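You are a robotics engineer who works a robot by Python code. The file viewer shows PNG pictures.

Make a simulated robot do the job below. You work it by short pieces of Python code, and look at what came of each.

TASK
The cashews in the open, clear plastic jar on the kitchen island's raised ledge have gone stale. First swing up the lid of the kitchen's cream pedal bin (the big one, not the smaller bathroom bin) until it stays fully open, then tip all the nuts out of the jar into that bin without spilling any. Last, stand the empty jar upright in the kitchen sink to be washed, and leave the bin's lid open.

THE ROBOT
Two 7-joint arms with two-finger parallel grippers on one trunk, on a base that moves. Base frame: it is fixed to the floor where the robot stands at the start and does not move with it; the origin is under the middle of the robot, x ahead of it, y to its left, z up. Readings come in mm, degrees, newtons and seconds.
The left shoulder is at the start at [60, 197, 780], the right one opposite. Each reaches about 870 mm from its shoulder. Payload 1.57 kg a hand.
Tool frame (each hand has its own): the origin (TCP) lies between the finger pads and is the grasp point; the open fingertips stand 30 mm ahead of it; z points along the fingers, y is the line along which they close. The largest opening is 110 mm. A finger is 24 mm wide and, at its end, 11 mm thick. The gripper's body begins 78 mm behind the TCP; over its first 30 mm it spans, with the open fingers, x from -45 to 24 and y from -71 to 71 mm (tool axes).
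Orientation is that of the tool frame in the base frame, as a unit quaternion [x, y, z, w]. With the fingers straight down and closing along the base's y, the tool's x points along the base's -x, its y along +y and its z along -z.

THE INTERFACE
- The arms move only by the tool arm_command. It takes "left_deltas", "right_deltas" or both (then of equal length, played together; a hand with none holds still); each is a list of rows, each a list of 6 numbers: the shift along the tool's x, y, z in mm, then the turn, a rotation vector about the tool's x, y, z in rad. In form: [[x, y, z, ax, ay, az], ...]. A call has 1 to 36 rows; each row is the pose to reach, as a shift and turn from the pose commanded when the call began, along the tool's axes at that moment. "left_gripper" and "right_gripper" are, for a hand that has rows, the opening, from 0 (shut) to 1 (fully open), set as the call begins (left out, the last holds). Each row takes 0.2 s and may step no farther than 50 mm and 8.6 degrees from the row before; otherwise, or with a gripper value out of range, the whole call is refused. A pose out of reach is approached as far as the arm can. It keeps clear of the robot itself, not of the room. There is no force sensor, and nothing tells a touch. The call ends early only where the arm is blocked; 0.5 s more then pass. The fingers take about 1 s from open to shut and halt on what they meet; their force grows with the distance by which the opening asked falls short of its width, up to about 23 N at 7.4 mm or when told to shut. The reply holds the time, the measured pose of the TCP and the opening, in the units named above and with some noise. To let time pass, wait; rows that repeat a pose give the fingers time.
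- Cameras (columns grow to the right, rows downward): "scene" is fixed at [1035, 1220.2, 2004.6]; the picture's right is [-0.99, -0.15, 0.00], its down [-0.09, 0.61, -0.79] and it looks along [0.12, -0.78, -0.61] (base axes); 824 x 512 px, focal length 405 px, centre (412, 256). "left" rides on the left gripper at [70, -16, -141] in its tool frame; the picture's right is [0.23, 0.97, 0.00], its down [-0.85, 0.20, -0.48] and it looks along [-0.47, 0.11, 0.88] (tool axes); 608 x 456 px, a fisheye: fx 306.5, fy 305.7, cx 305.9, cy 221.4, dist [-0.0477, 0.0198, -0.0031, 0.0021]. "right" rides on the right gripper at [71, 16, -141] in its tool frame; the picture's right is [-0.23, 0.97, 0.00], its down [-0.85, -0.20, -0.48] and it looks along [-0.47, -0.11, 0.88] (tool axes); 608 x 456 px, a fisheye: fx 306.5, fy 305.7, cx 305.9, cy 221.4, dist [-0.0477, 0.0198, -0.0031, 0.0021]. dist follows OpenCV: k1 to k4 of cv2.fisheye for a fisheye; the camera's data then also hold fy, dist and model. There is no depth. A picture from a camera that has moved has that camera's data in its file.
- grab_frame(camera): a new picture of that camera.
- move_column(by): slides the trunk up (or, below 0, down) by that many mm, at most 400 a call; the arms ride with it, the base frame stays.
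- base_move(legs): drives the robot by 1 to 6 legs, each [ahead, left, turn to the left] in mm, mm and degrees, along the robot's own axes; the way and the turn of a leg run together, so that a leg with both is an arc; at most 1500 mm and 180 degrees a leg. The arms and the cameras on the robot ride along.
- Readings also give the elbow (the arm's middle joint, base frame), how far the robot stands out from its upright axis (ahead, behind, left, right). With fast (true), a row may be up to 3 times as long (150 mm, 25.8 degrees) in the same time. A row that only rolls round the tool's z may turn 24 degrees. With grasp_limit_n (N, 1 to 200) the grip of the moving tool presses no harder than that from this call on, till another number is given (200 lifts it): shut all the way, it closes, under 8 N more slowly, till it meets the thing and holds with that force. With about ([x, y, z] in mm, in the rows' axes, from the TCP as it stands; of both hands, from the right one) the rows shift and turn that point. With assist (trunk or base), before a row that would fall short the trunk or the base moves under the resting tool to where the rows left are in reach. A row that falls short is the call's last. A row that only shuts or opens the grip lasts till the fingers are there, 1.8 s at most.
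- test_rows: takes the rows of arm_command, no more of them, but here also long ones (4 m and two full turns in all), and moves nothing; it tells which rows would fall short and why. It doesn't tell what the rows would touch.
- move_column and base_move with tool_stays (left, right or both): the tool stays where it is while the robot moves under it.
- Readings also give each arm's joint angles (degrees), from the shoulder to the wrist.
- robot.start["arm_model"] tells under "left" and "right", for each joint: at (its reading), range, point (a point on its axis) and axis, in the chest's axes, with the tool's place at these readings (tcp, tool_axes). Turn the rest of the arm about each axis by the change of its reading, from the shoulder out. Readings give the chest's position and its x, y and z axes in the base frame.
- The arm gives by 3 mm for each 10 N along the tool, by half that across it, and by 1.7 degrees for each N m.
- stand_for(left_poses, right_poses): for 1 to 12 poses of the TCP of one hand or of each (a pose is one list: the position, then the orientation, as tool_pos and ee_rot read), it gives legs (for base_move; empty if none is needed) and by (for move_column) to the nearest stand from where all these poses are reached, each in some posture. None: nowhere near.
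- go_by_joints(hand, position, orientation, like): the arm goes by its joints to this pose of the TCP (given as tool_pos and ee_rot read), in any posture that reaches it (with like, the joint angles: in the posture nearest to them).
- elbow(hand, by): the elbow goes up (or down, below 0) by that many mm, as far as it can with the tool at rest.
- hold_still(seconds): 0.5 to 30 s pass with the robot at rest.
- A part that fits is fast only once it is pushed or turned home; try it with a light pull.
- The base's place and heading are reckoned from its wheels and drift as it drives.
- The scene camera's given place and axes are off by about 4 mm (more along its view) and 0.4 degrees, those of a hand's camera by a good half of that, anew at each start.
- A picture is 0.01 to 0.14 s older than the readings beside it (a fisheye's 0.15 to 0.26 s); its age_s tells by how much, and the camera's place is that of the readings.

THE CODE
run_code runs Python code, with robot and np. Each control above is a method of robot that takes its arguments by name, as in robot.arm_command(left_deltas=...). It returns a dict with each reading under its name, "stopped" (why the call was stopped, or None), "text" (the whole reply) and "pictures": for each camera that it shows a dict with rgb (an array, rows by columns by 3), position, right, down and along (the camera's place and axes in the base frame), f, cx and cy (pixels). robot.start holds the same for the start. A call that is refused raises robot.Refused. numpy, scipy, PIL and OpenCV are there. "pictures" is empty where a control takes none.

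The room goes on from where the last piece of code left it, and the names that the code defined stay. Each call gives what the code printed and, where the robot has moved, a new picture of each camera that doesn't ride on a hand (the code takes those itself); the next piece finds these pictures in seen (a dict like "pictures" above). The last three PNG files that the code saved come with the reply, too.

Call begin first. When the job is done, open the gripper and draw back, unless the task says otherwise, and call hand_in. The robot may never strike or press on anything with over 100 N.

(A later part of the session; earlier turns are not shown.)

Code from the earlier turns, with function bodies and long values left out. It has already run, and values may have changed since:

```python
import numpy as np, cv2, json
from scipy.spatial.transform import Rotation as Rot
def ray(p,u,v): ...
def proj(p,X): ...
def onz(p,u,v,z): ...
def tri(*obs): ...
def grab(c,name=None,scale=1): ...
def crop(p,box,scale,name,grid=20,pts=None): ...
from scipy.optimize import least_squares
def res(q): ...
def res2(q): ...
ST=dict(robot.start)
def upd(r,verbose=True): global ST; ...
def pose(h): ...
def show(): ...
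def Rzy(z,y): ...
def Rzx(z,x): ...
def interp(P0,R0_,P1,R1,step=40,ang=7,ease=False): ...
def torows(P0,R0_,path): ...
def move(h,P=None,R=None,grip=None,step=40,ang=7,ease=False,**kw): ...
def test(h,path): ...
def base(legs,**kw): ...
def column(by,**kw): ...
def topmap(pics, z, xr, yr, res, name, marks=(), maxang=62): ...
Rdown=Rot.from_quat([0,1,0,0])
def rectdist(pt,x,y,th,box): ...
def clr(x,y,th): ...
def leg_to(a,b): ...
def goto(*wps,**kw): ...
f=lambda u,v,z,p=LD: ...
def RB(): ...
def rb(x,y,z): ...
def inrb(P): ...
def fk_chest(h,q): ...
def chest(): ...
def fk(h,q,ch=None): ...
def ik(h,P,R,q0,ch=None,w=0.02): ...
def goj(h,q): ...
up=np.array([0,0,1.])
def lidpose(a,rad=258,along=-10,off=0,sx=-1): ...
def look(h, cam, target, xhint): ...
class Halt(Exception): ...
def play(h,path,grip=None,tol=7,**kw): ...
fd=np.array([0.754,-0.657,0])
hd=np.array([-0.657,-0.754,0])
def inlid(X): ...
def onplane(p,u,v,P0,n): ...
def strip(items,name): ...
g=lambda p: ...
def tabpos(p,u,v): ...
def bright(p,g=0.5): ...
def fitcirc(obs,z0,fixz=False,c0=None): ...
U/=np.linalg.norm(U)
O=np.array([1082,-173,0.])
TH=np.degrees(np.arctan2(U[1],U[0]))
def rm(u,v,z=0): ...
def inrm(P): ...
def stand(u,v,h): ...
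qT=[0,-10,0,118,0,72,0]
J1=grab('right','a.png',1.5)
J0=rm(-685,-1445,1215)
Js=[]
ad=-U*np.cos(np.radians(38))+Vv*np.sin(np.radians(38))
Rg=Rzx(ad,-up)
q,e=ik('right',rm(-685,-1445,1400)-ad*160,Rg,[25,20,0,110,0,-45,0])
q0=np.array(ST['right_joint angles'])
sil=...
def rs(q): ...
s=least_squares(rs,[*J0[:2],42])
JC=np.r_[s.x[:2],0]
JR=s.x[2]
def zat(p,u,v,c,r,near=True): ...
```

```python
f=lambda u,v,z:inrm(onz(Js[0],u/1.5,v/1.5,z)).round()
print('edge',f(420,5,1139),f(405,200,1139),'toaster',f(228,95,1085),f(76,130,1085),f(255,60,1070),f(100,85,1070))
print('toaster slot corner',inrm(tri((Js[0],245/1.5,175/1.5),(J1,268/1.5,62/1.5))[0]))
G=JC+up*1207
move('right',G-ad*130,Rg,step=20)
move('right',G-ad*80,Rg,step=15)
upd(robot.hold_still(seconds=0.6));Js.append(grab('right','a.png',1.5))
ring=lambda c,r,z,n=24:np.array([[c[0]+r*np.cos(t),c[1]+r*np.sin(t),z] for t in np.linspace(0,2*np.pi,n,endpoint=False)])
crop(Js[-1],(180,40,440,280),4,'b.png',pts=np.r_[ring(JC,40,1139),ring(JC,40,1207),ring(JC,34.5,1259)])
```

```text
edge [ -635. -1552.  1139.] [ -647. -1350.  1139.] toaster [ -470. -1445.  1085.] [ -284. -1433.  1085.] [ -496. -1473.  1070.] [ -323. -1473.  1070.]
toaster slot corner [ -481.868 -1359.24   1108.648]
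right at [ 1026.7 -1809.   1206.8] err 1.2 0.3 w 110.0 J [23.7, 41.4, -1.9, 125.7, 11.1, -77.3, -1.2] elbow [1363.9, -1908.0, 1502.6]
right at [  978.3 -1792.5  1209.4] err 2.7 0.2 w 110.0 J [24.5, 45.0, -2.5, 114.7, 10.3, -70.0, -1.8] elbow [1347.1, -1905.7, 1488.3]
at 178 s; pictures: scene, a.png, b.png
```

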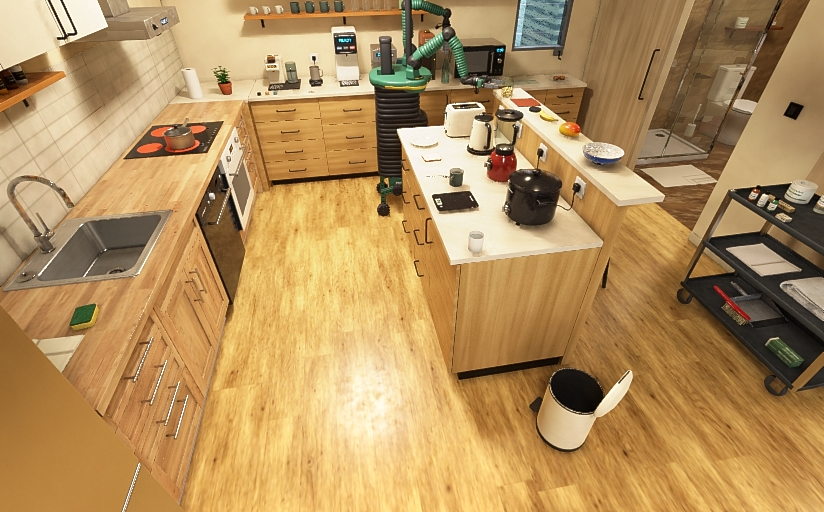

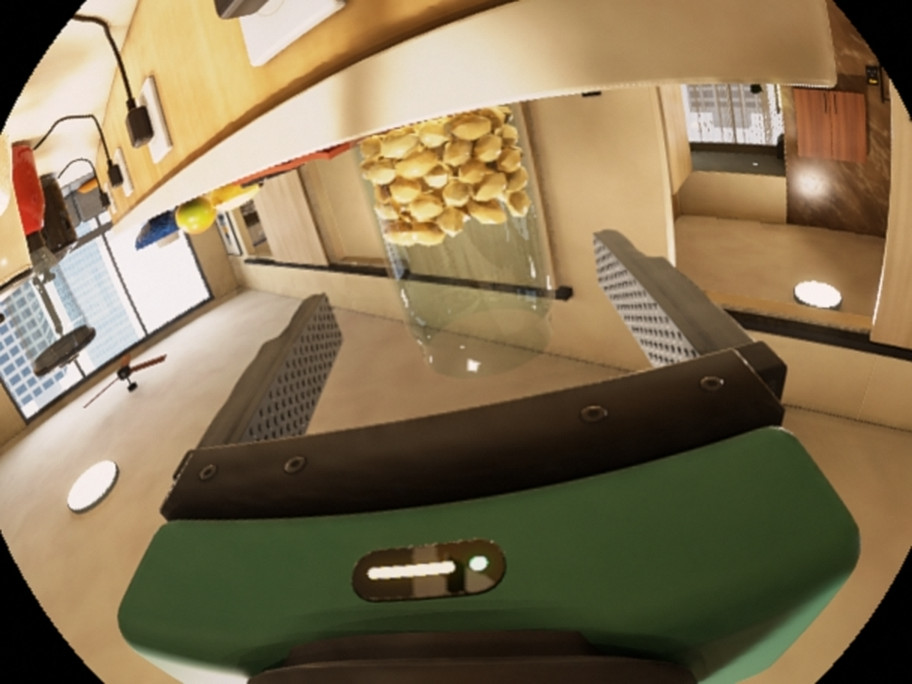

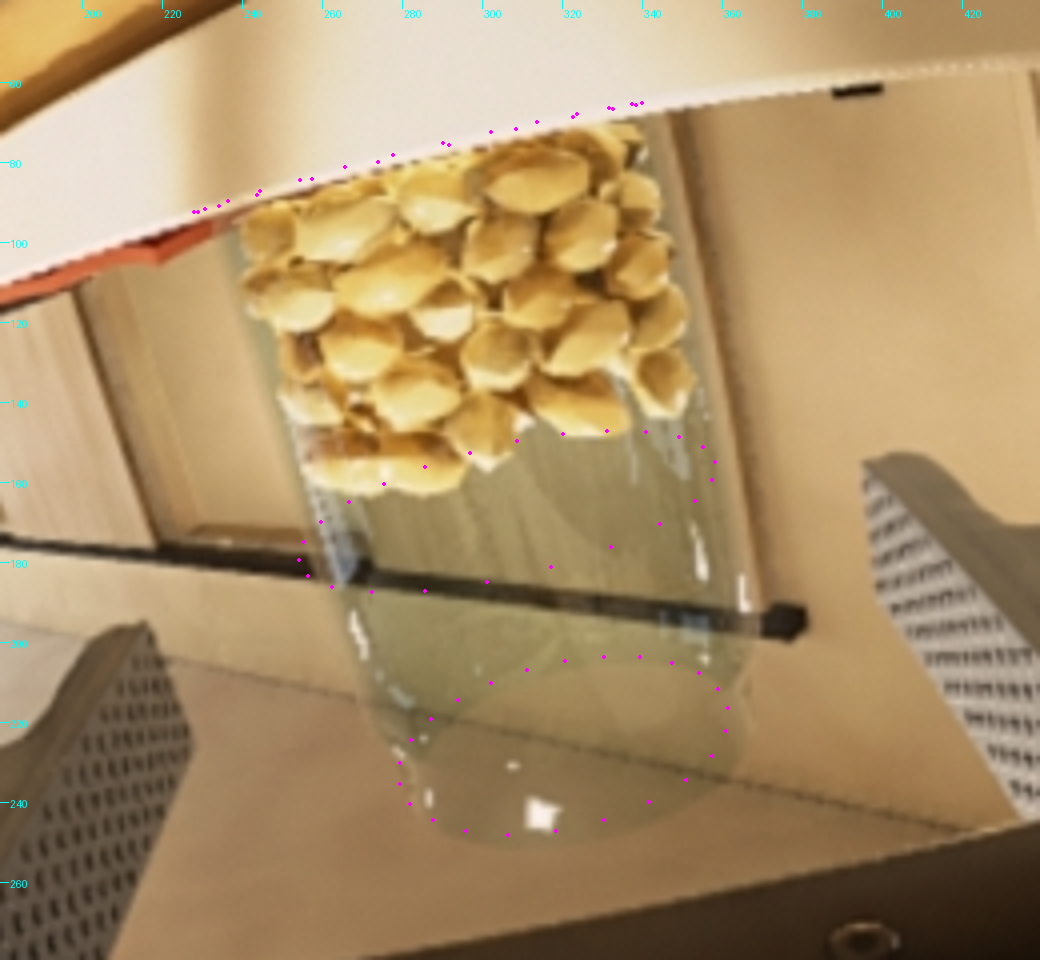

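```python
move('right',G,Rg,step=12)
upd(robot.hold_still(seconds=0.5));Js.append(grab('right','a.png',1.2))
upd(robot.arm_command(right_deltas=[[0]*6]*3,right_gripper=0.0,grasp_limit_n=16))
upd(robot.hold_still(seconds=0.5))
print(ST['right_gripper_width'],pose('right')[0]-G)
Js.append(grab('right','b.png',1.2))
```

```text
right at [  906.2 -1766.9  1206.9] err 3.1 0.1 w 110.0 J [25.9, 53.0, -3.2, 95.3, 9.4, -58.6, -2.4] elbow [1323.9, -1892.9, 1452.6]
79.3 [ 3.981  1.285 -1.6  ]
at 183 s; pictures: scene, a.png, b.png
```

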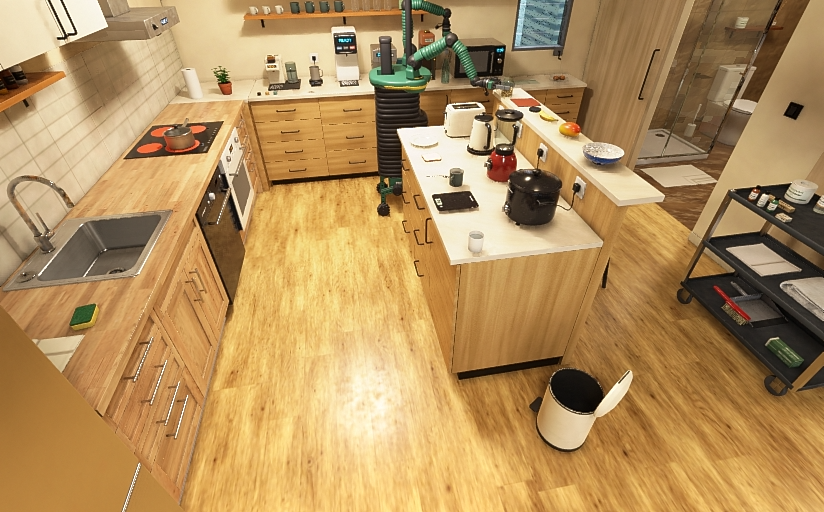

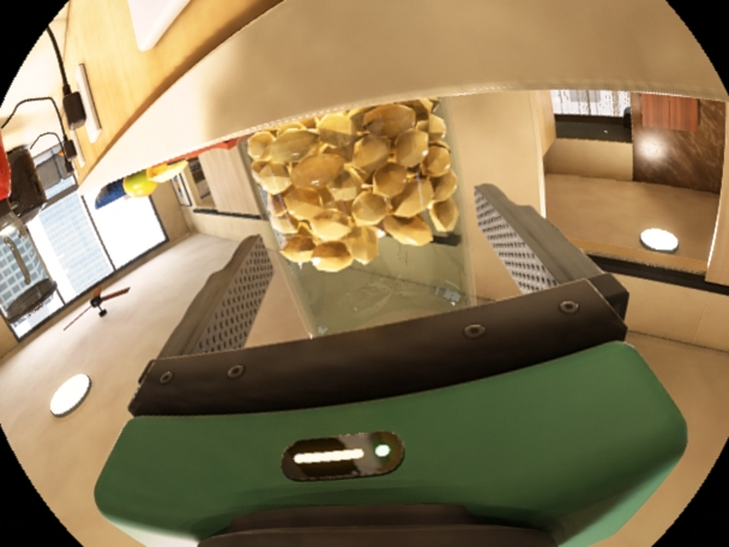

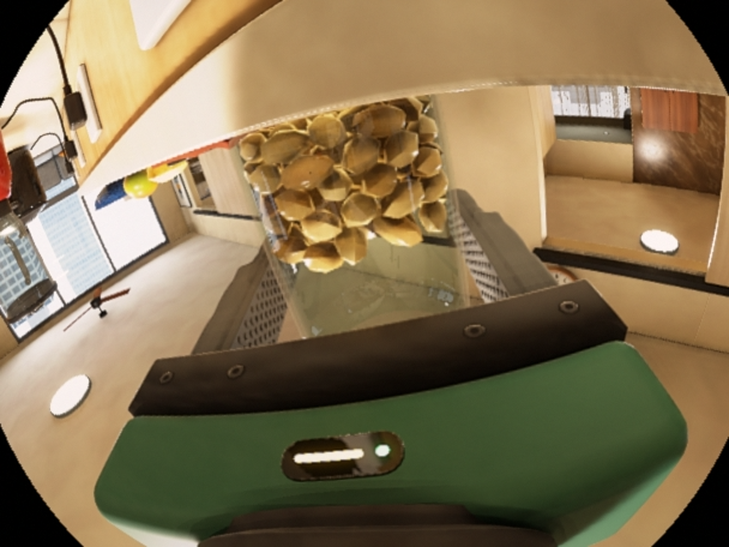

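```python
P,R=pose('right')
move('right',P+up*25,Rg,step=8)
Js.append(grab('right','a.png',1.2))
move('right',P+up*140-ad*30,Rg,step=25,ease=True)
Pc=rb(540,-215,1370);Rc=Rzx(RB().apply([1,0,0]),-up)
print(ik('right',Pc,Rc,ST['right_joint angles']))
path=interp(*pose('right'),Pc,Rc,30,5,True);test('right',path)
```

```text
right at [  904.5 -1768.8  1231.8] err 3.9 0.2 w 79.3 J [25.6, 49.2, -3.4, 96.3, 9.7, -55.3, -3.0] elbow [1338.0, -1896.4, 1469.3]
right at [  935.4 -1773.6  1346.4] err 2.7 0.3 w 79.3 J [24.6, 30.4, -4.5, 104.7, 10.5, -45.2, -5.1] elbow [1406.0, -1910.5, 1542.9]
(array([  8.534,  -0.758,   4.184, 145.   ,  -5.546, -54.126,   3.212]), np.float64(5.8169288800216385))
every row is in reach
at 187 s; pictures: scene, a.png
```

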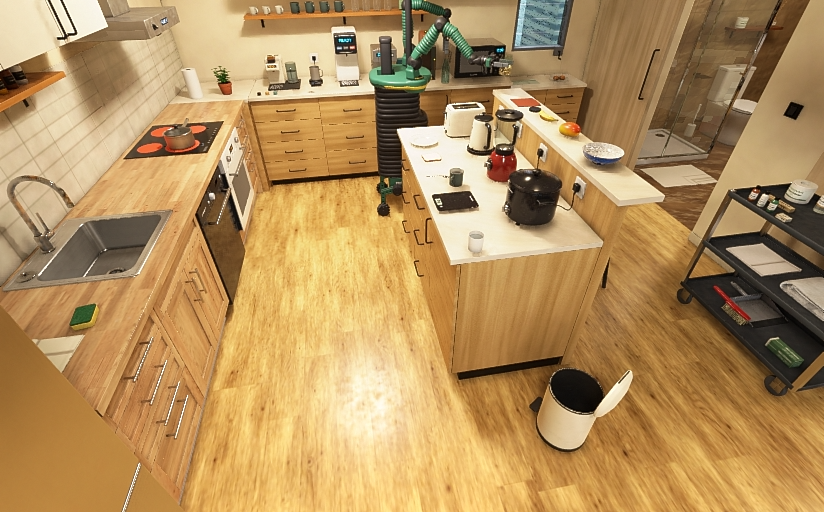

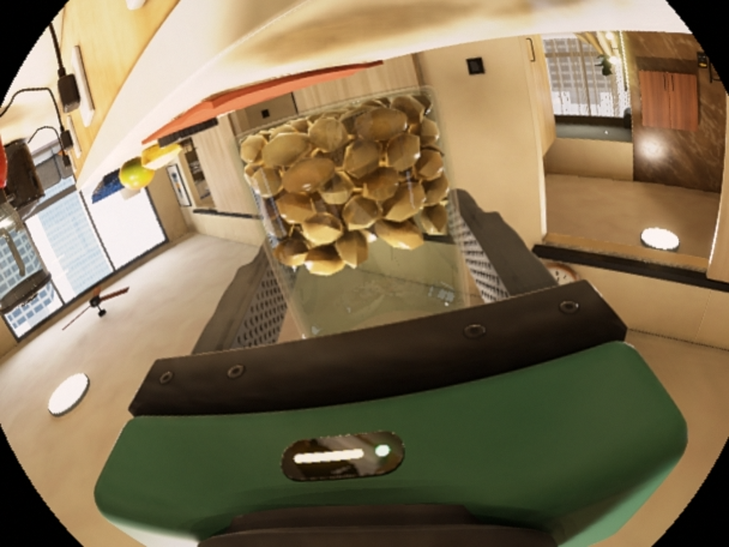

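```python
Pc=rb(580,-215,1370)
move('right',Pc,Rc,step=30,ang=5,ease=True)
goto(stand(250,-2020,-179),stand(620,-1950,-180))
print(inrm(ST['robot x, y, heading'][:2]))
K1=grab('right','a.png',1.2);K2=grab('left','b.png',1.2)
```

```text
right at [ 1085.9 -2072.6  1368.2] err 3.4 0.6 w 79.3 J [11.4, 6.1, 8.5, 138.1, -2.9, -54.3, 0.7] elbow [1524.4, -1949.9, 1598.6]
base [2291.6, -1825.1, -160.7] out [613.0, 329.0, 297.0, 298.0]
[  607.185 -1955.478     0.   ]
at 196 s; pictures: scene, a.png, b.png
```

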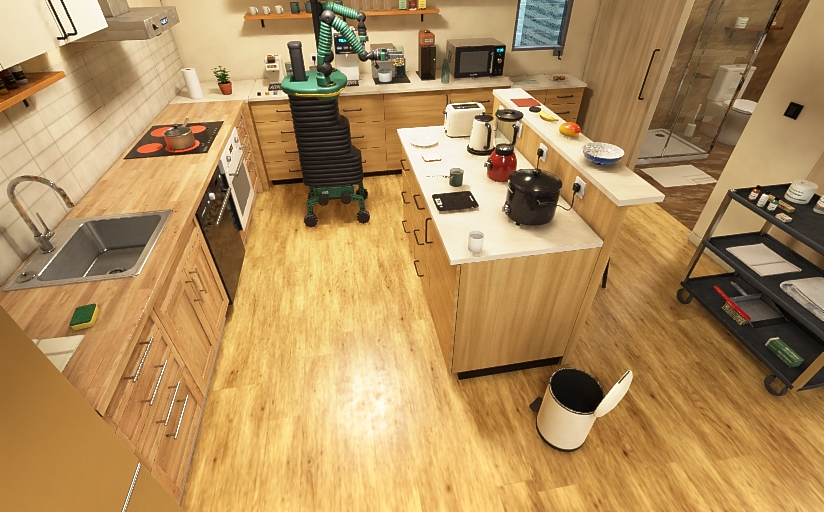

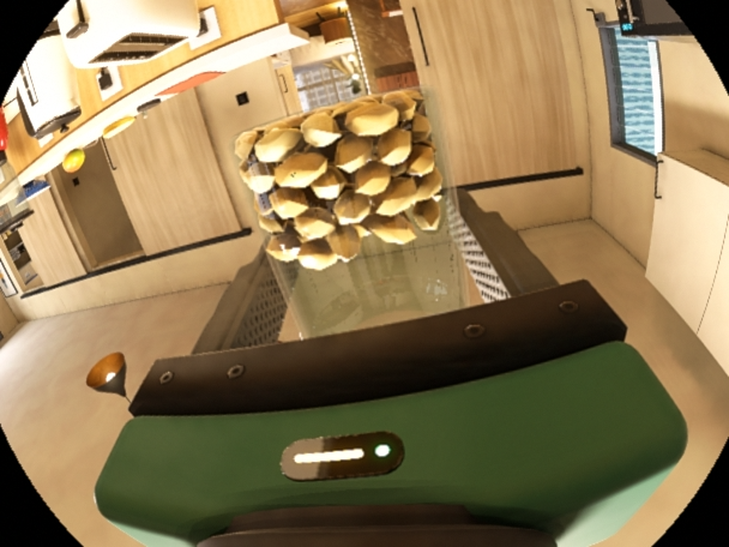

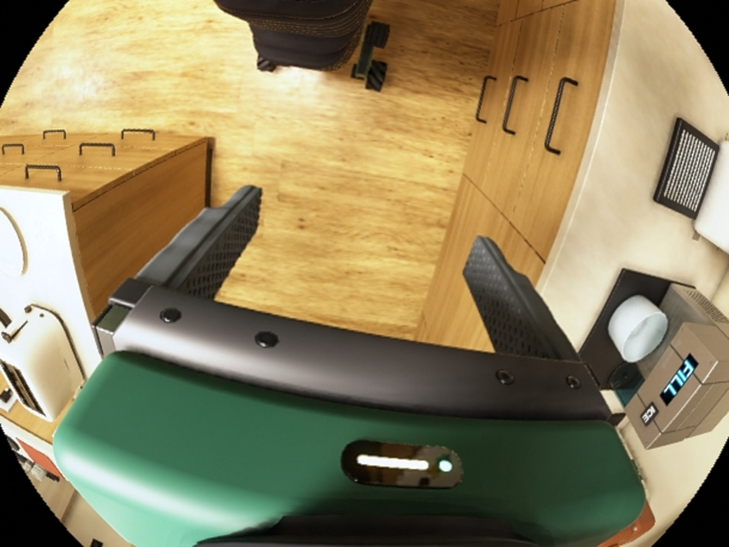

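```python
column(-130)
goto(stand(630,-1850,-268))
goto(stand(600,-900,-269))
print(inrm(ST['robot x, y, heading'][:2]))
K2=grab('left','b.png',1.5)
```

```text
chest [2288.8, -1822.8, 1163.5] [-658.0, 332.0]
base [2278.4, -1715.9, 110.3] out [613.0, 326.0, 307.0, 296.0]
base [1950.7, -825.9, 110.2] out [612.0, 323.0, 306.0, 296.0]
[ 609.433 -899.728    0.   ]
at 208 s; pictures: scene, b.png
```

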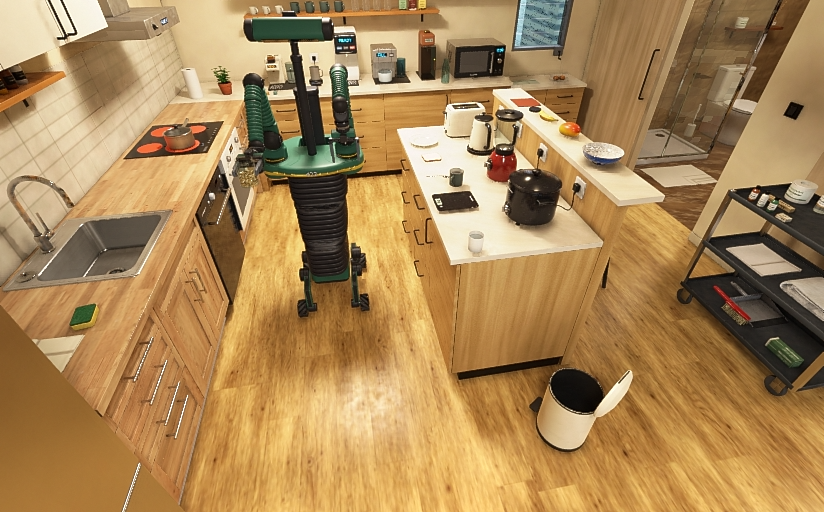

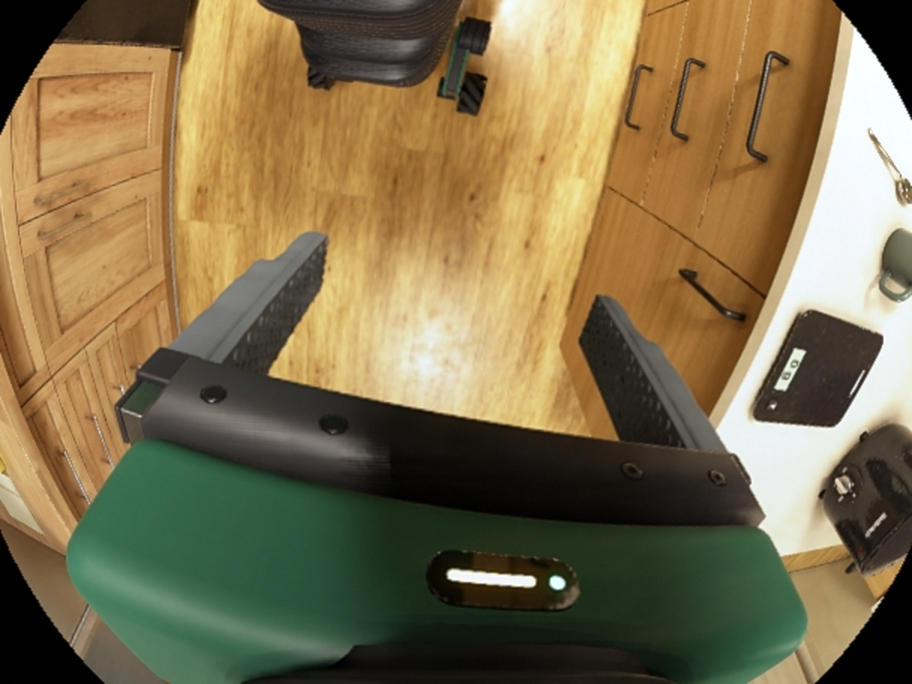

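```python
goto(stand(570,350,-270))
goto(stand(480,520,-153))
print(inrm(ST['robot x, y, heading'][:2]))
move('left',rb(400,130,1200),RB()*Rot.from_euler('z',-20,degrees=True)*Rot.from_euler('y',-20,degrees=True)*Rdown)
upd(robot.hold_still(seconds=0.5))
K3=grab('left','a.png',1.5)
```

```text
base [1550.7, 312.5, 107.0] out [614.0, 329.0, 306.0, 297.0]
base [1368.1, 465.9, -132.6] out [612.0, 313.0, 300.0, 299.0]
[478.164 511.279   0.   ]
left at [1192.7   83.5 1199.8] err 0.4 0.3 w 110.0 J [-4.5, -14.5, 3.8, 119.0, 5.8, 56.2, -14.5] elbow [1503.1, 317.1, 1473.0]
at 222 s; pictures: scene, a.png
```

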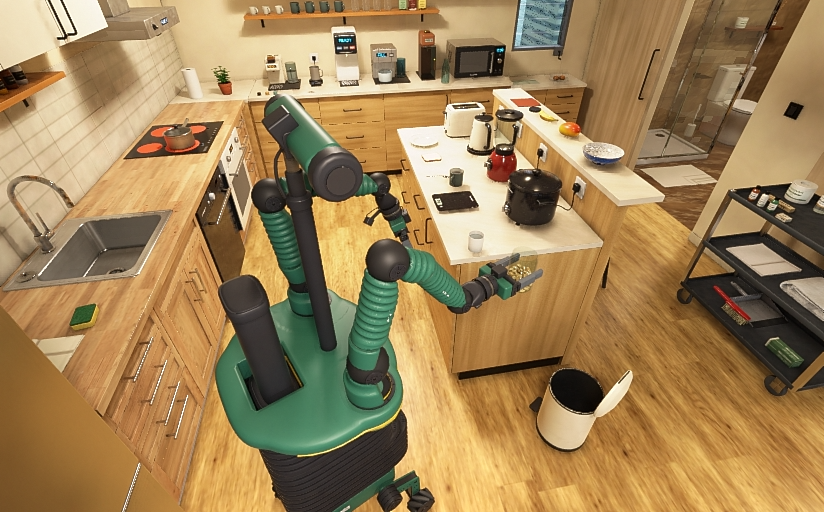

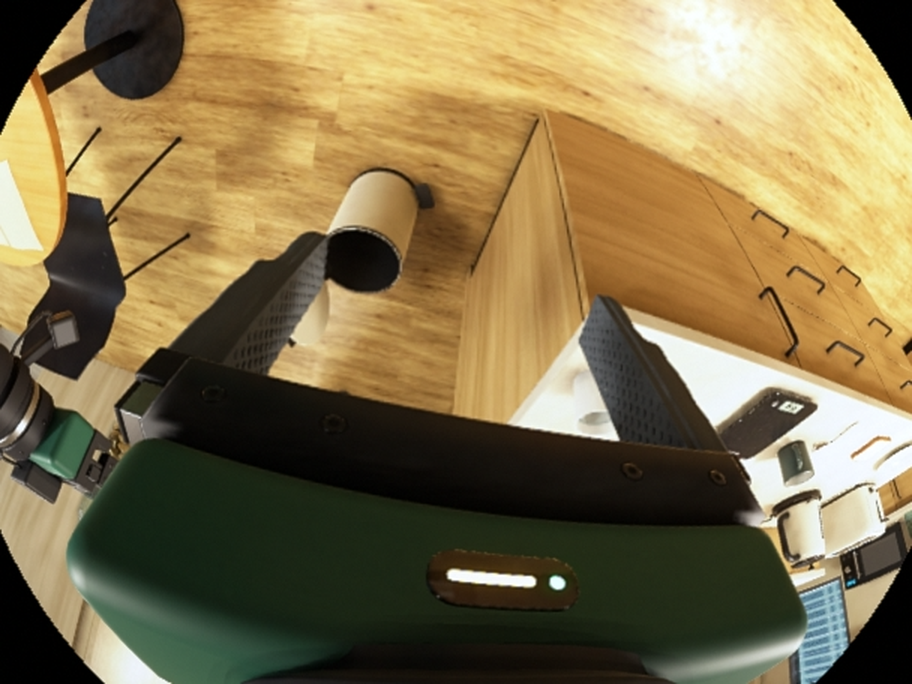

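```python
k=lambda uv:[(u/1.5,v/1.5) for u,v in uv]
print(fitcirc([(K3,k([(358,227),(402,265),(370,292),(385,238),(335,231),(340,284),(393,283)]))],347,True))
f=lambda u,v,z:onz(K3,u/1.5,v/1.5,z).round()
print('legs',f(179,139,0),f(188,236,0),'plinth',f(538,117,0),f(473,268,0),'ped',f(135,38,20))
```

```text
(array([444.461, -90.926, 118.805]), array([ 0.6,  1.8,  0.6, -2. ,  0.5, -0.6, -0.9]))
legs [187. 685.   0.] [-244.  500.    0.] plinth [ 996. -265.    0.] [ 407. -518.    0.] ped [ 481. 1007.   20.]
at 222 s; pictures: none, as the robot has not moved
```

```python
old=np.array([[465,10],[262,822],[-185,675],[987,-219],[415,-412],[570,1155]],float);new=np.array([[444,-91],[187,685],[-244,500],[996,-265],[407,-518],[481,1007]],float)
def rigid(a,b):
    ca,cb=a.mean(0),b.mean(0);H=(a-ca).T@(b-cb);th=np.arctan2(H[0,1]-H[1,0],H[0,0]+H[1,1]);Rm=np.array([[np.cos(th),-np.sin(th)],[np.sin(th),np.cos(th)]]);t=cb-Rm@ca
    print('rot',np.degrees(th),'res',(a@Rm.T+t-b).round().tolist());return Rm,t,np.degrees(th)
Rm,tm,dth=rigid(old,new)
def W2O(P): P=np.array(P,float);return np.r_[Rm@P[:2]+tm,P[2:]]
def W2Od(d): d=np.array(d,float);return np.r_[Rm@d[:2],d[2:]]
O0,U0,TH0=O.copy(),U.copy(),TH
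O=W2O(O0);U=W2Od(U0);Vv=np.array([-U[1],U[0],0]);TH=TH0+dth
s=W2O([1090,405]);print(s,-134+dth)
goj('left',qT)
goto((s[0],s[1],-134+dth))
show()
```

```text
rot 4.196479565398403 res [[4.0, -14.0], [-0.0, 5.0], [-5.0, 11.0], [-10.0, -30.0], [22.0, -11.0], [-12.0, 38.0]]
[1042.835  335.09 ] -129.8035204346016
left [1280.9   77.9 1171.3] [1.9, -10.3, 1.7, 118.0, 0.3, 72.3, -0.2]
base [1043.9, 328.8, -128.3] out [612.0, 314.0, 292.0, 296.0]
t 225.7
left_tool_pos [ 985.8  -60.1 1172.3]
left_ee_rot [0.901 0.433 0.002 0.001]
left_gripper_width 110.0
left_joint angles [  1.8 -10.2   1.8 117.8   0.2  72.5  -0.2]
left_elbow [1175.6  176.4 1476.3]
right_tool_pos [ 516.    11.  1237.4]
right_ee_rot [-0.637 -0.304  0.639 -0.304]
right_gripper_width 79.3
right_joint angles [ 12.    6.2   9.1 138.2  -2.9 -54.6   0.6]
right_elbow [ 804.2  360.9 1466.6]
trunk travel left (down, up) [-659.  331.]
robot x, y, heading [1043.9  328.8 -128.3]
stands out [612. 314. 292. 296.]
chest position [1045.4  333.4 1163.2]
at 226 s; pictures: scene
```

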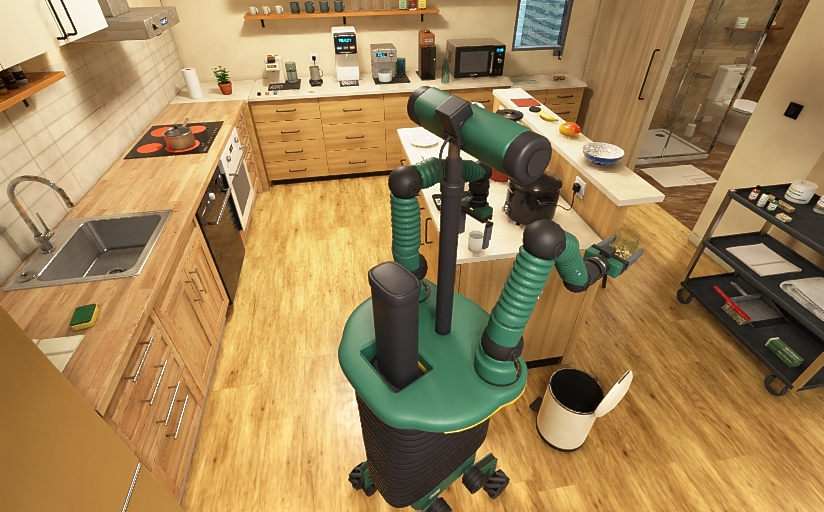

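```python
move('right',rb(590,-170,1240),Rzx(RB().apply([1,0,0]),-up),step=20,ease=True)
column(-400)
Bc=np.array([444,-91,347.])
cam=rb(430,130,900)
P,R=look('left',cam,Bc+up*-150+RB().apply([100,0,0]),-up);q,e=ik('left',P,R,qT);print(inrb(P),q,e,inrm(P),inrb(fk('left',q)[2][3]))
```

```text
right at [ 546.2  -29.5 1240. ] err 1.5 0.3 w 79.3 J [6.4, 7.9, 12.7, 135.1, 7.2, -53.2, -6.2] elbow [807.8, 346.5, 1466.4]
chest [1048.6, 332.7, 764.4] [-259.0, 731.0]
[543.256  47.753 826.207] [  1.386   8.621  10.355  96.132  24.047  47.367 -45.928] 0.010918668849777298 [-260.302  236.1    826.207] [ 134.609  193.156 1067.283]
at 233 s; pictures: scene
```

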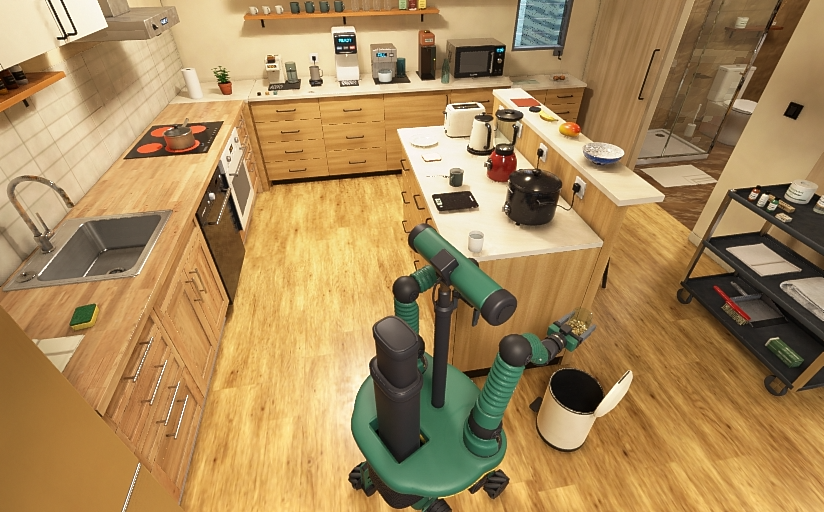

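```python
cam=rb(400,190,900)
P,R=look('left',cam,Bc+up*-150+RB().apply([60,0,0]),-up);q,e=ik('left',P,R,qT);print(inrb(P),q,e,inrm(P))
goj('left',q);upd(robot.hold_still(seconds=0.5))
K4=grab('left','a.png',1.5)
column(-180)
cam=rb(400,190,720)
P,R=look('left',cam,Bc+up*-40+RB().apply([60,0,0]),-up);q,e=ik('left',P,R,q);print(inrb(P),q,e,inrm(P))
goj('left',q);upd(robot.hold_still(seconds=0.5))
K5=grab('left','b.png',1.5)
```

```text
[506.548  95.691 830.788] [  2.629   2.114   1.216 103.873  35.176  53.055 -65.558] 0.01471760340775 [-205.15   211.528  830.788]
left [ 805.7 -128.1  830.1] [-2.2, 1.7, -3.7, 103.6, 34.6, 54.0, -65.1]
chest [1047.2, 332.6, 583.6] [-79.0, 911.0]
[515.338  85.94  689.906] [  4.327  -1.509  -1.429 108.865  55.476  50.799 -82.033] 0.006238369286481464 [-217.53   215.895  689.906]
left [ 793.3 -128.2  690.8] [7.7, -2.1, 2.1, 108.9, 55.0, 51.0, -81.2]
at 239 s; pictures: scene, a.png, b.png
```

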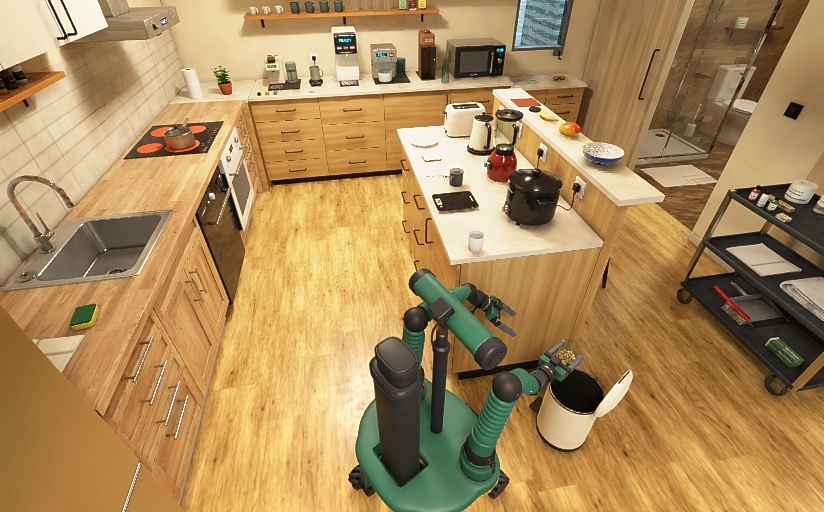

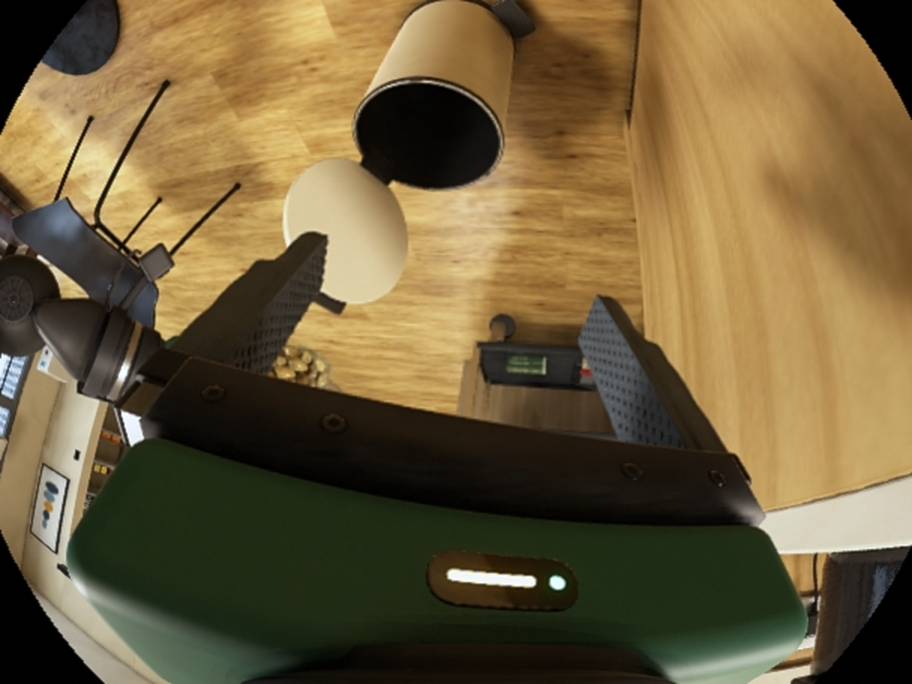

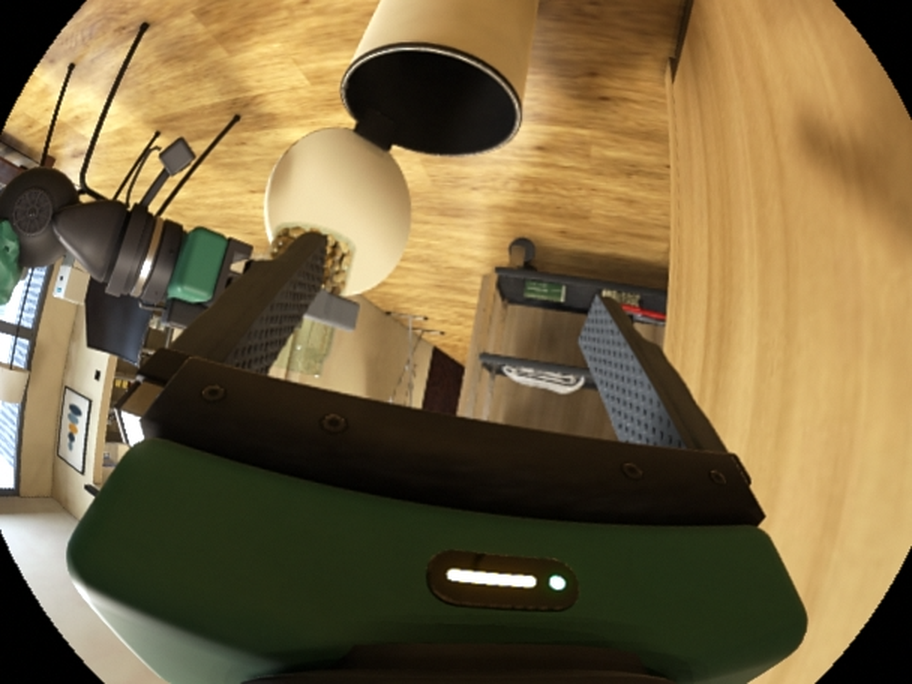

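```python
o4=(K4,k([(420,79.5),(503.5,140),(440,188),(355,128),(475,98),(375,91),(485,176),(405,183.5)]))
o5=(K5,k([(415,44.5),(520.5,115),(450,154),(343,92),(485,66),(370,52.5),(500,145),(410,149.5)]))
print(fitcirc([o4],347,True));print(fitcirc([o5],347,True));print(fitcirc([o4,o5],347))
hA=tri((K4,360/1.5,165/1.5),(K5,354/1.5,132/1.5));hB=tri((K4,388/1.5,185/1.5),(K5,388/1.5,152/1.5));print(hA,hB)
print('right cam box',tri((K4,156/1.5,262/1.5),(K5,177/1.5,156/1.5)) )
print(W2Od(fd),W2Od(hd))
```

```text
(array([443.124, -98.163, 119.716]), array([-0.5,  1.8, -2.4, -0.1, -2. ,  1.3,  1.1,  0.9]))
(array([442.73 , -97.155, 120.902]), array([ 0.9,  0.3, -2.2, -1.9, -0.7,  0.7,  0.1,  2.8]))
(array([444.657, -97.69 , 119.894, 348.517]), array([-1.3,  1.7, -2.5, -1.1, -2.5,  0.3,  1.1,  0.5,  1.7,  0.3, -2. ,
       -0.9, -0.3,  1.7,  0.1,  3.3]))
(array([362.903,   1.345, 362.982]), [0.6, 0.6]) (array([333.408, -53.74 , 368.348]), [0.8, 0.8])
right cam box (array([-3893.421,  2959.963, -1453.003]), [82.1, 82.1])
[ 0.8 -0.6  0. ] [-0.6 -0.8  0. ]
at 239 s; pictures: none, as the robot has not moved
```

```python
Bc=np.array([443.5,-97.5,0]);fd2=np.array([.8,-.6,0]);hd2=np.array([-.6,-.8,0])
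pit=np.radians(12);zt=hd2*np.cos(pit)-up*np.sin(pit)
Rp0=Rzx(zt,-up)
def pourpose(phi,dz=0):
    R=Rp0*Rot.from_euler('z',phi,degrees=True);m=-R.apply([1,0,0])
    z=np.interp(phi,[0,45,85,125,170],[470,455,434,436,425])+dz
    mo=np.interp(phi,[0,80,120,170],[45,14,10,0])
    P=Bc+fd2*(mo-54*(m@fd2))-hd2*54*(m@hd2)*np.interp(phi,[0,90],[0,1])+up*z
    return P,R
q=ST['right_joint angles']
for phi in (0,45,90,105,120,140,165):
    P,R=pourpose(phi);q,e=ik('right',P,R,q);m=-R.apply([1,0,0])
    box=np.array([[x,y,z] for x in(-45,24) for y in(-71,71) for z in(-78,-140)]+[[100,0,-130],[100,32,-130]])
    mouth=P+54*m
    print(phi,q.round(),round(e,1),'tilt',np.degrees(np.arccos(m[2])).round(),'mouth',((mouth-Bc)@fd2).round(),((mouth-Bc)@hd2).round(),mouth[2].round(),'lowest',(P+R.apply(box))[:,2].min().round())
move('right',*pourpose(0,60),step=25,ang=4,ease=True)
move('right',*pourpose(0),step=15,ease=True)
test('right',[pourpose(a) for a in np.linspace(0,165,30)[1:]])
K6=grab('left','a.png',1.5)
```

```text
0 [  4.  45.  10. 108.   4. -51.  -9.] 0.0 tilt 12.0 mouth 45.0 11.0 523.0 lowest 399.0
45 [ 14.  50.  26. 108.   7. -55.  22.] 0.0 tilt 46.0 mouth 28.0 4.0 492.0 lowest 406.0
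90 [ 25.  61.  41. 106.   4. -58.  52.] 0.0 tilt 90.0 mouth 13.0 -0.0 434.0 lowest 381.0
105 [ 30.  64.  46. 106.   3. -57.  62.] 0.0 tilt 105.0 mouth 11.0 -0.0 421.0 lowest 373.0
120 [ 34.  68.  52. 105.   2. -56.  71.] 0.0 tilt 119.0 mouth 10.0 -0.0 409.0 lowest 370.0
140 [ 40.  74.  58. 104.  -0. -55.  83.] 0.0 tilt 139.0 mouth 6.0 0.0 392.0 lowest 370.0
165 [ 47.  83.  66. 103.  -3. -51.  97.] 0.0 tilt 161.0 mouth 1.0 -0.0 375.0 lowest 382.0
right at [ 479.  -124.2  529.7] err 0.7 0.5 w 79.3 J [4.6, 36.0, 10.8, 110.0, 5.7, -44.5, -9.6] elbow [718.0, 250.7, 814.2]
right at [ 478.9 -126.1  472.2] err 2.8 0.3 w 79.3 J [4.5, 44.6, 10.2, 108.7, 3.2, -51.1, -9.0] elbow [696.7, 226.7, 783.7]
every row is in reach
at 245 s; pictures: scene, a.png
```

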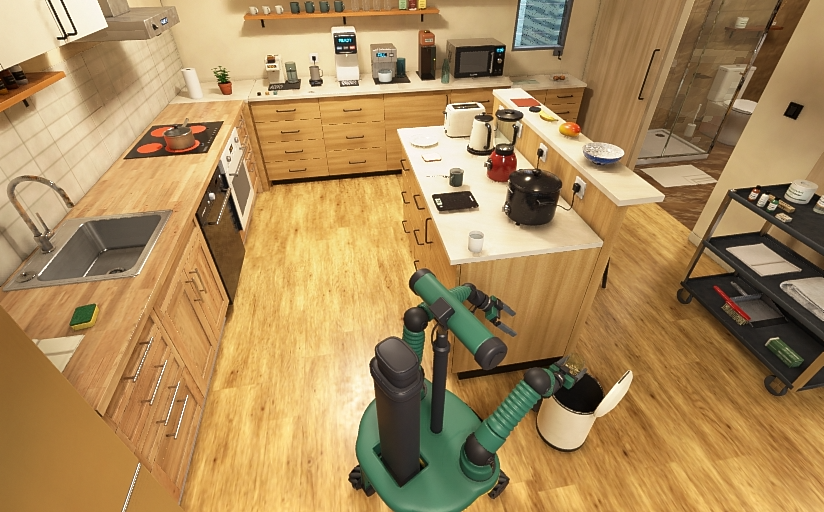

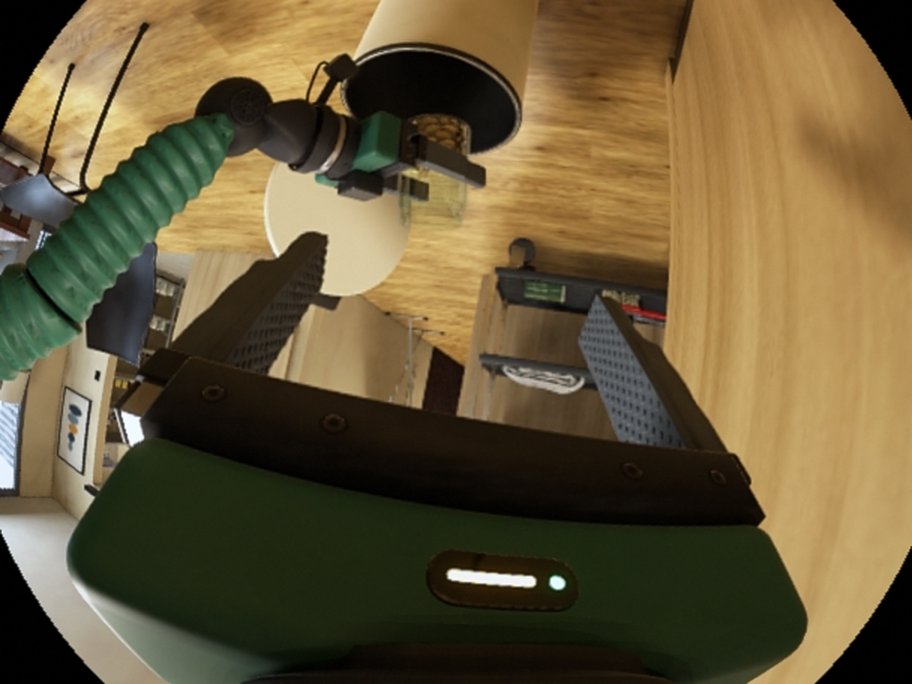

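```python
play('right',[pourpose(a) for a in np.linspace(0,70,18)[1:]])
upd(robot.hold_still(seconds=0.5))
K7=grab('left');P,R=pose('right');m=-R.apply([1,0,0]);mouth=P+54*m
mring=np.array([mouth+34*(R.apply([0,np.cos(t),np.sin(t)])) for t in np.linspace(0,2*np.pi,16,endpoint=False)])
crop(bright(K7,.7),(150,0,400,200),4,'a.png',pts=np.r_[ring(Bc,120,348),mring,[Bc+up*348]])
grab('right','b.png',1.3);
```

```text
right at [ 500.7 -136.3  440.9] err 1.1 0.4 w 79.2 J [20.7, 55.5, 34.4, 108.0, 5.2, -57.2, 40.0] elbow [635.5, 250.5, 736.1]
at 249 s; pictures: scene, a.png, b.png
```

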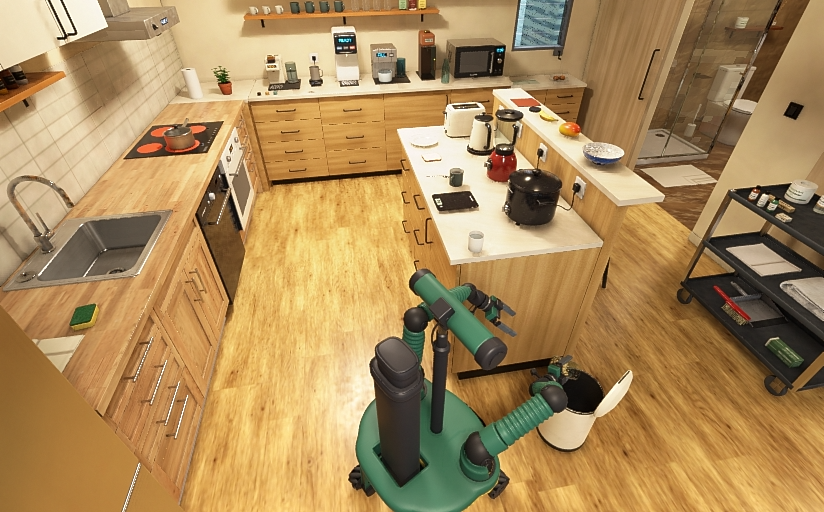

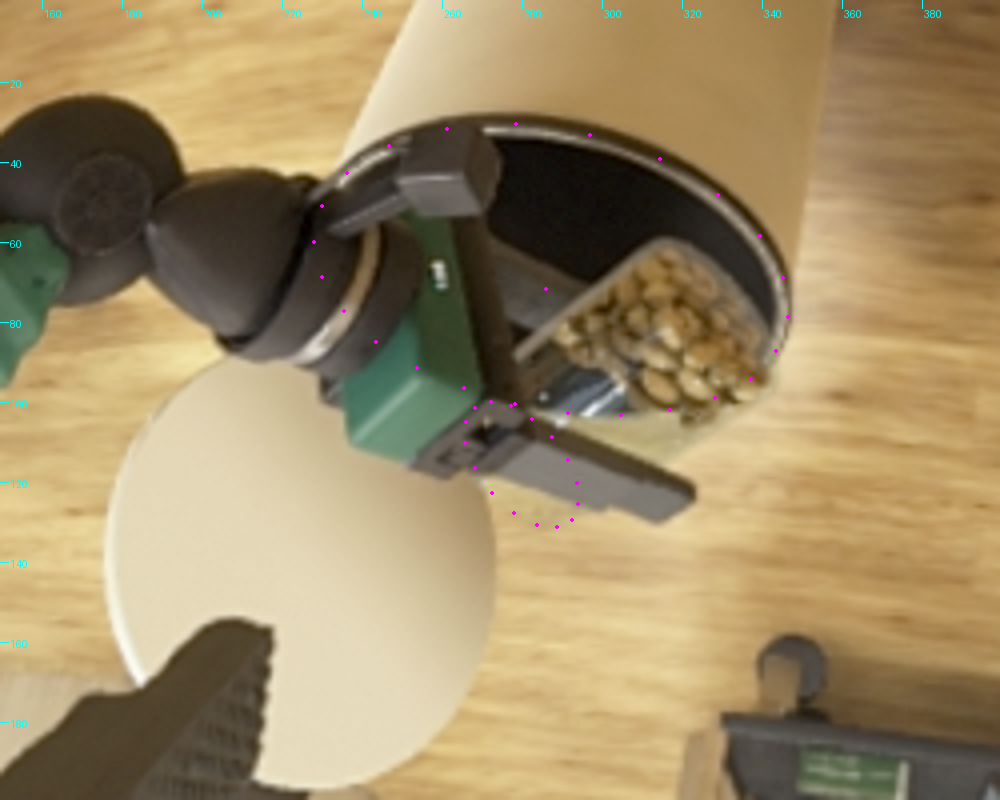

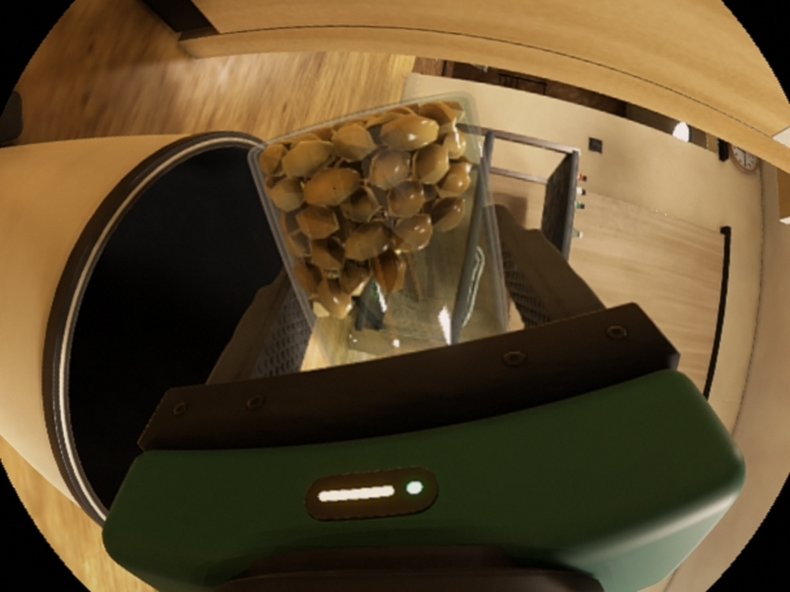

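```python
play('right',[pourpose(a) for a in np.linspace(70,110,30)[1:]])
upd(robot.hold_still(seconds=0.8))
K8=grab('left');crop(bright(K8,.7),(150,0,400,200),4,'a.png')
grab('right','b.png',1.3);
```

```text
right at [ 490.1 -136.6  434.7] err 1.3 0.5 w 79.5 J [30.7, 64.3, 47.7, 106.3, 3.8, -57.5, 66.0] elbow [595.1, 281.6, 700.9]
at 256 s; pictures: scene, a.png, b.png
```

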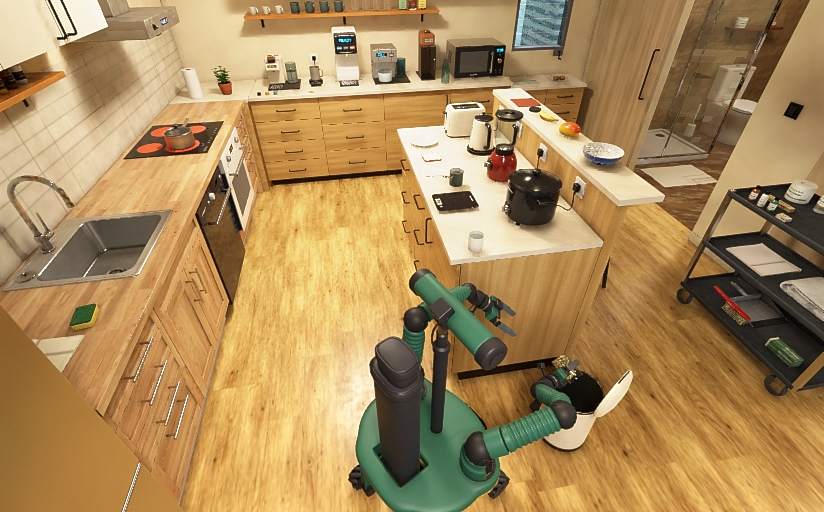

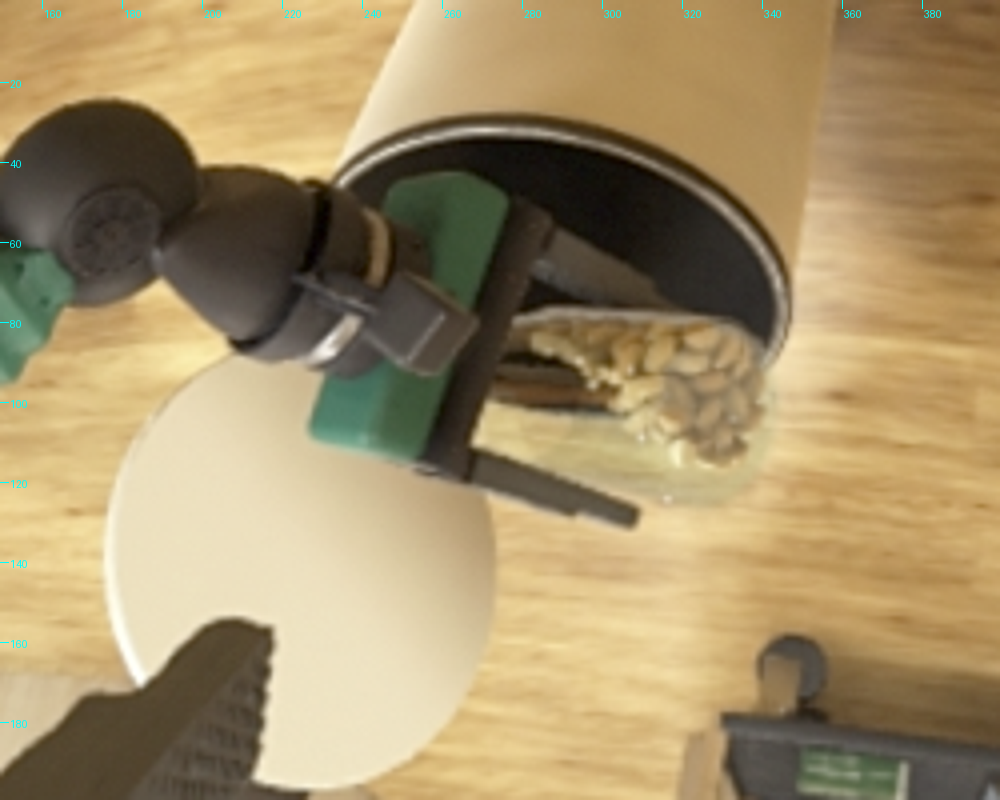

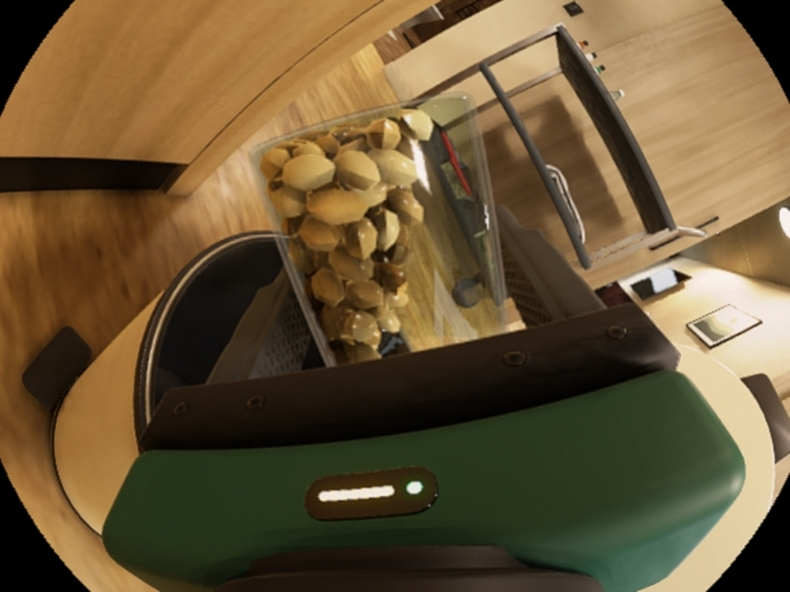

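```python
play('right',[pourpose(a) for a in np.linspace(110,140,31)[1:]])
upd(robot.hold_still(seconds=0.8))
K8=grab('left');crop(bright(K8,.7),(150,0,400,200),4,'a.png')
grab('right','b.png',1.3);
```

```text
right at [ 469.5 -128.9  433.5] err 1.8 0.4 w 79.4 J [39.9, 72.8, 57.3, 105.0, -0.6, -54.6, 84.8] elbow [563.4, 318.3, 657.7]
at 264 s; pictures: scene, a.png, b.png
```

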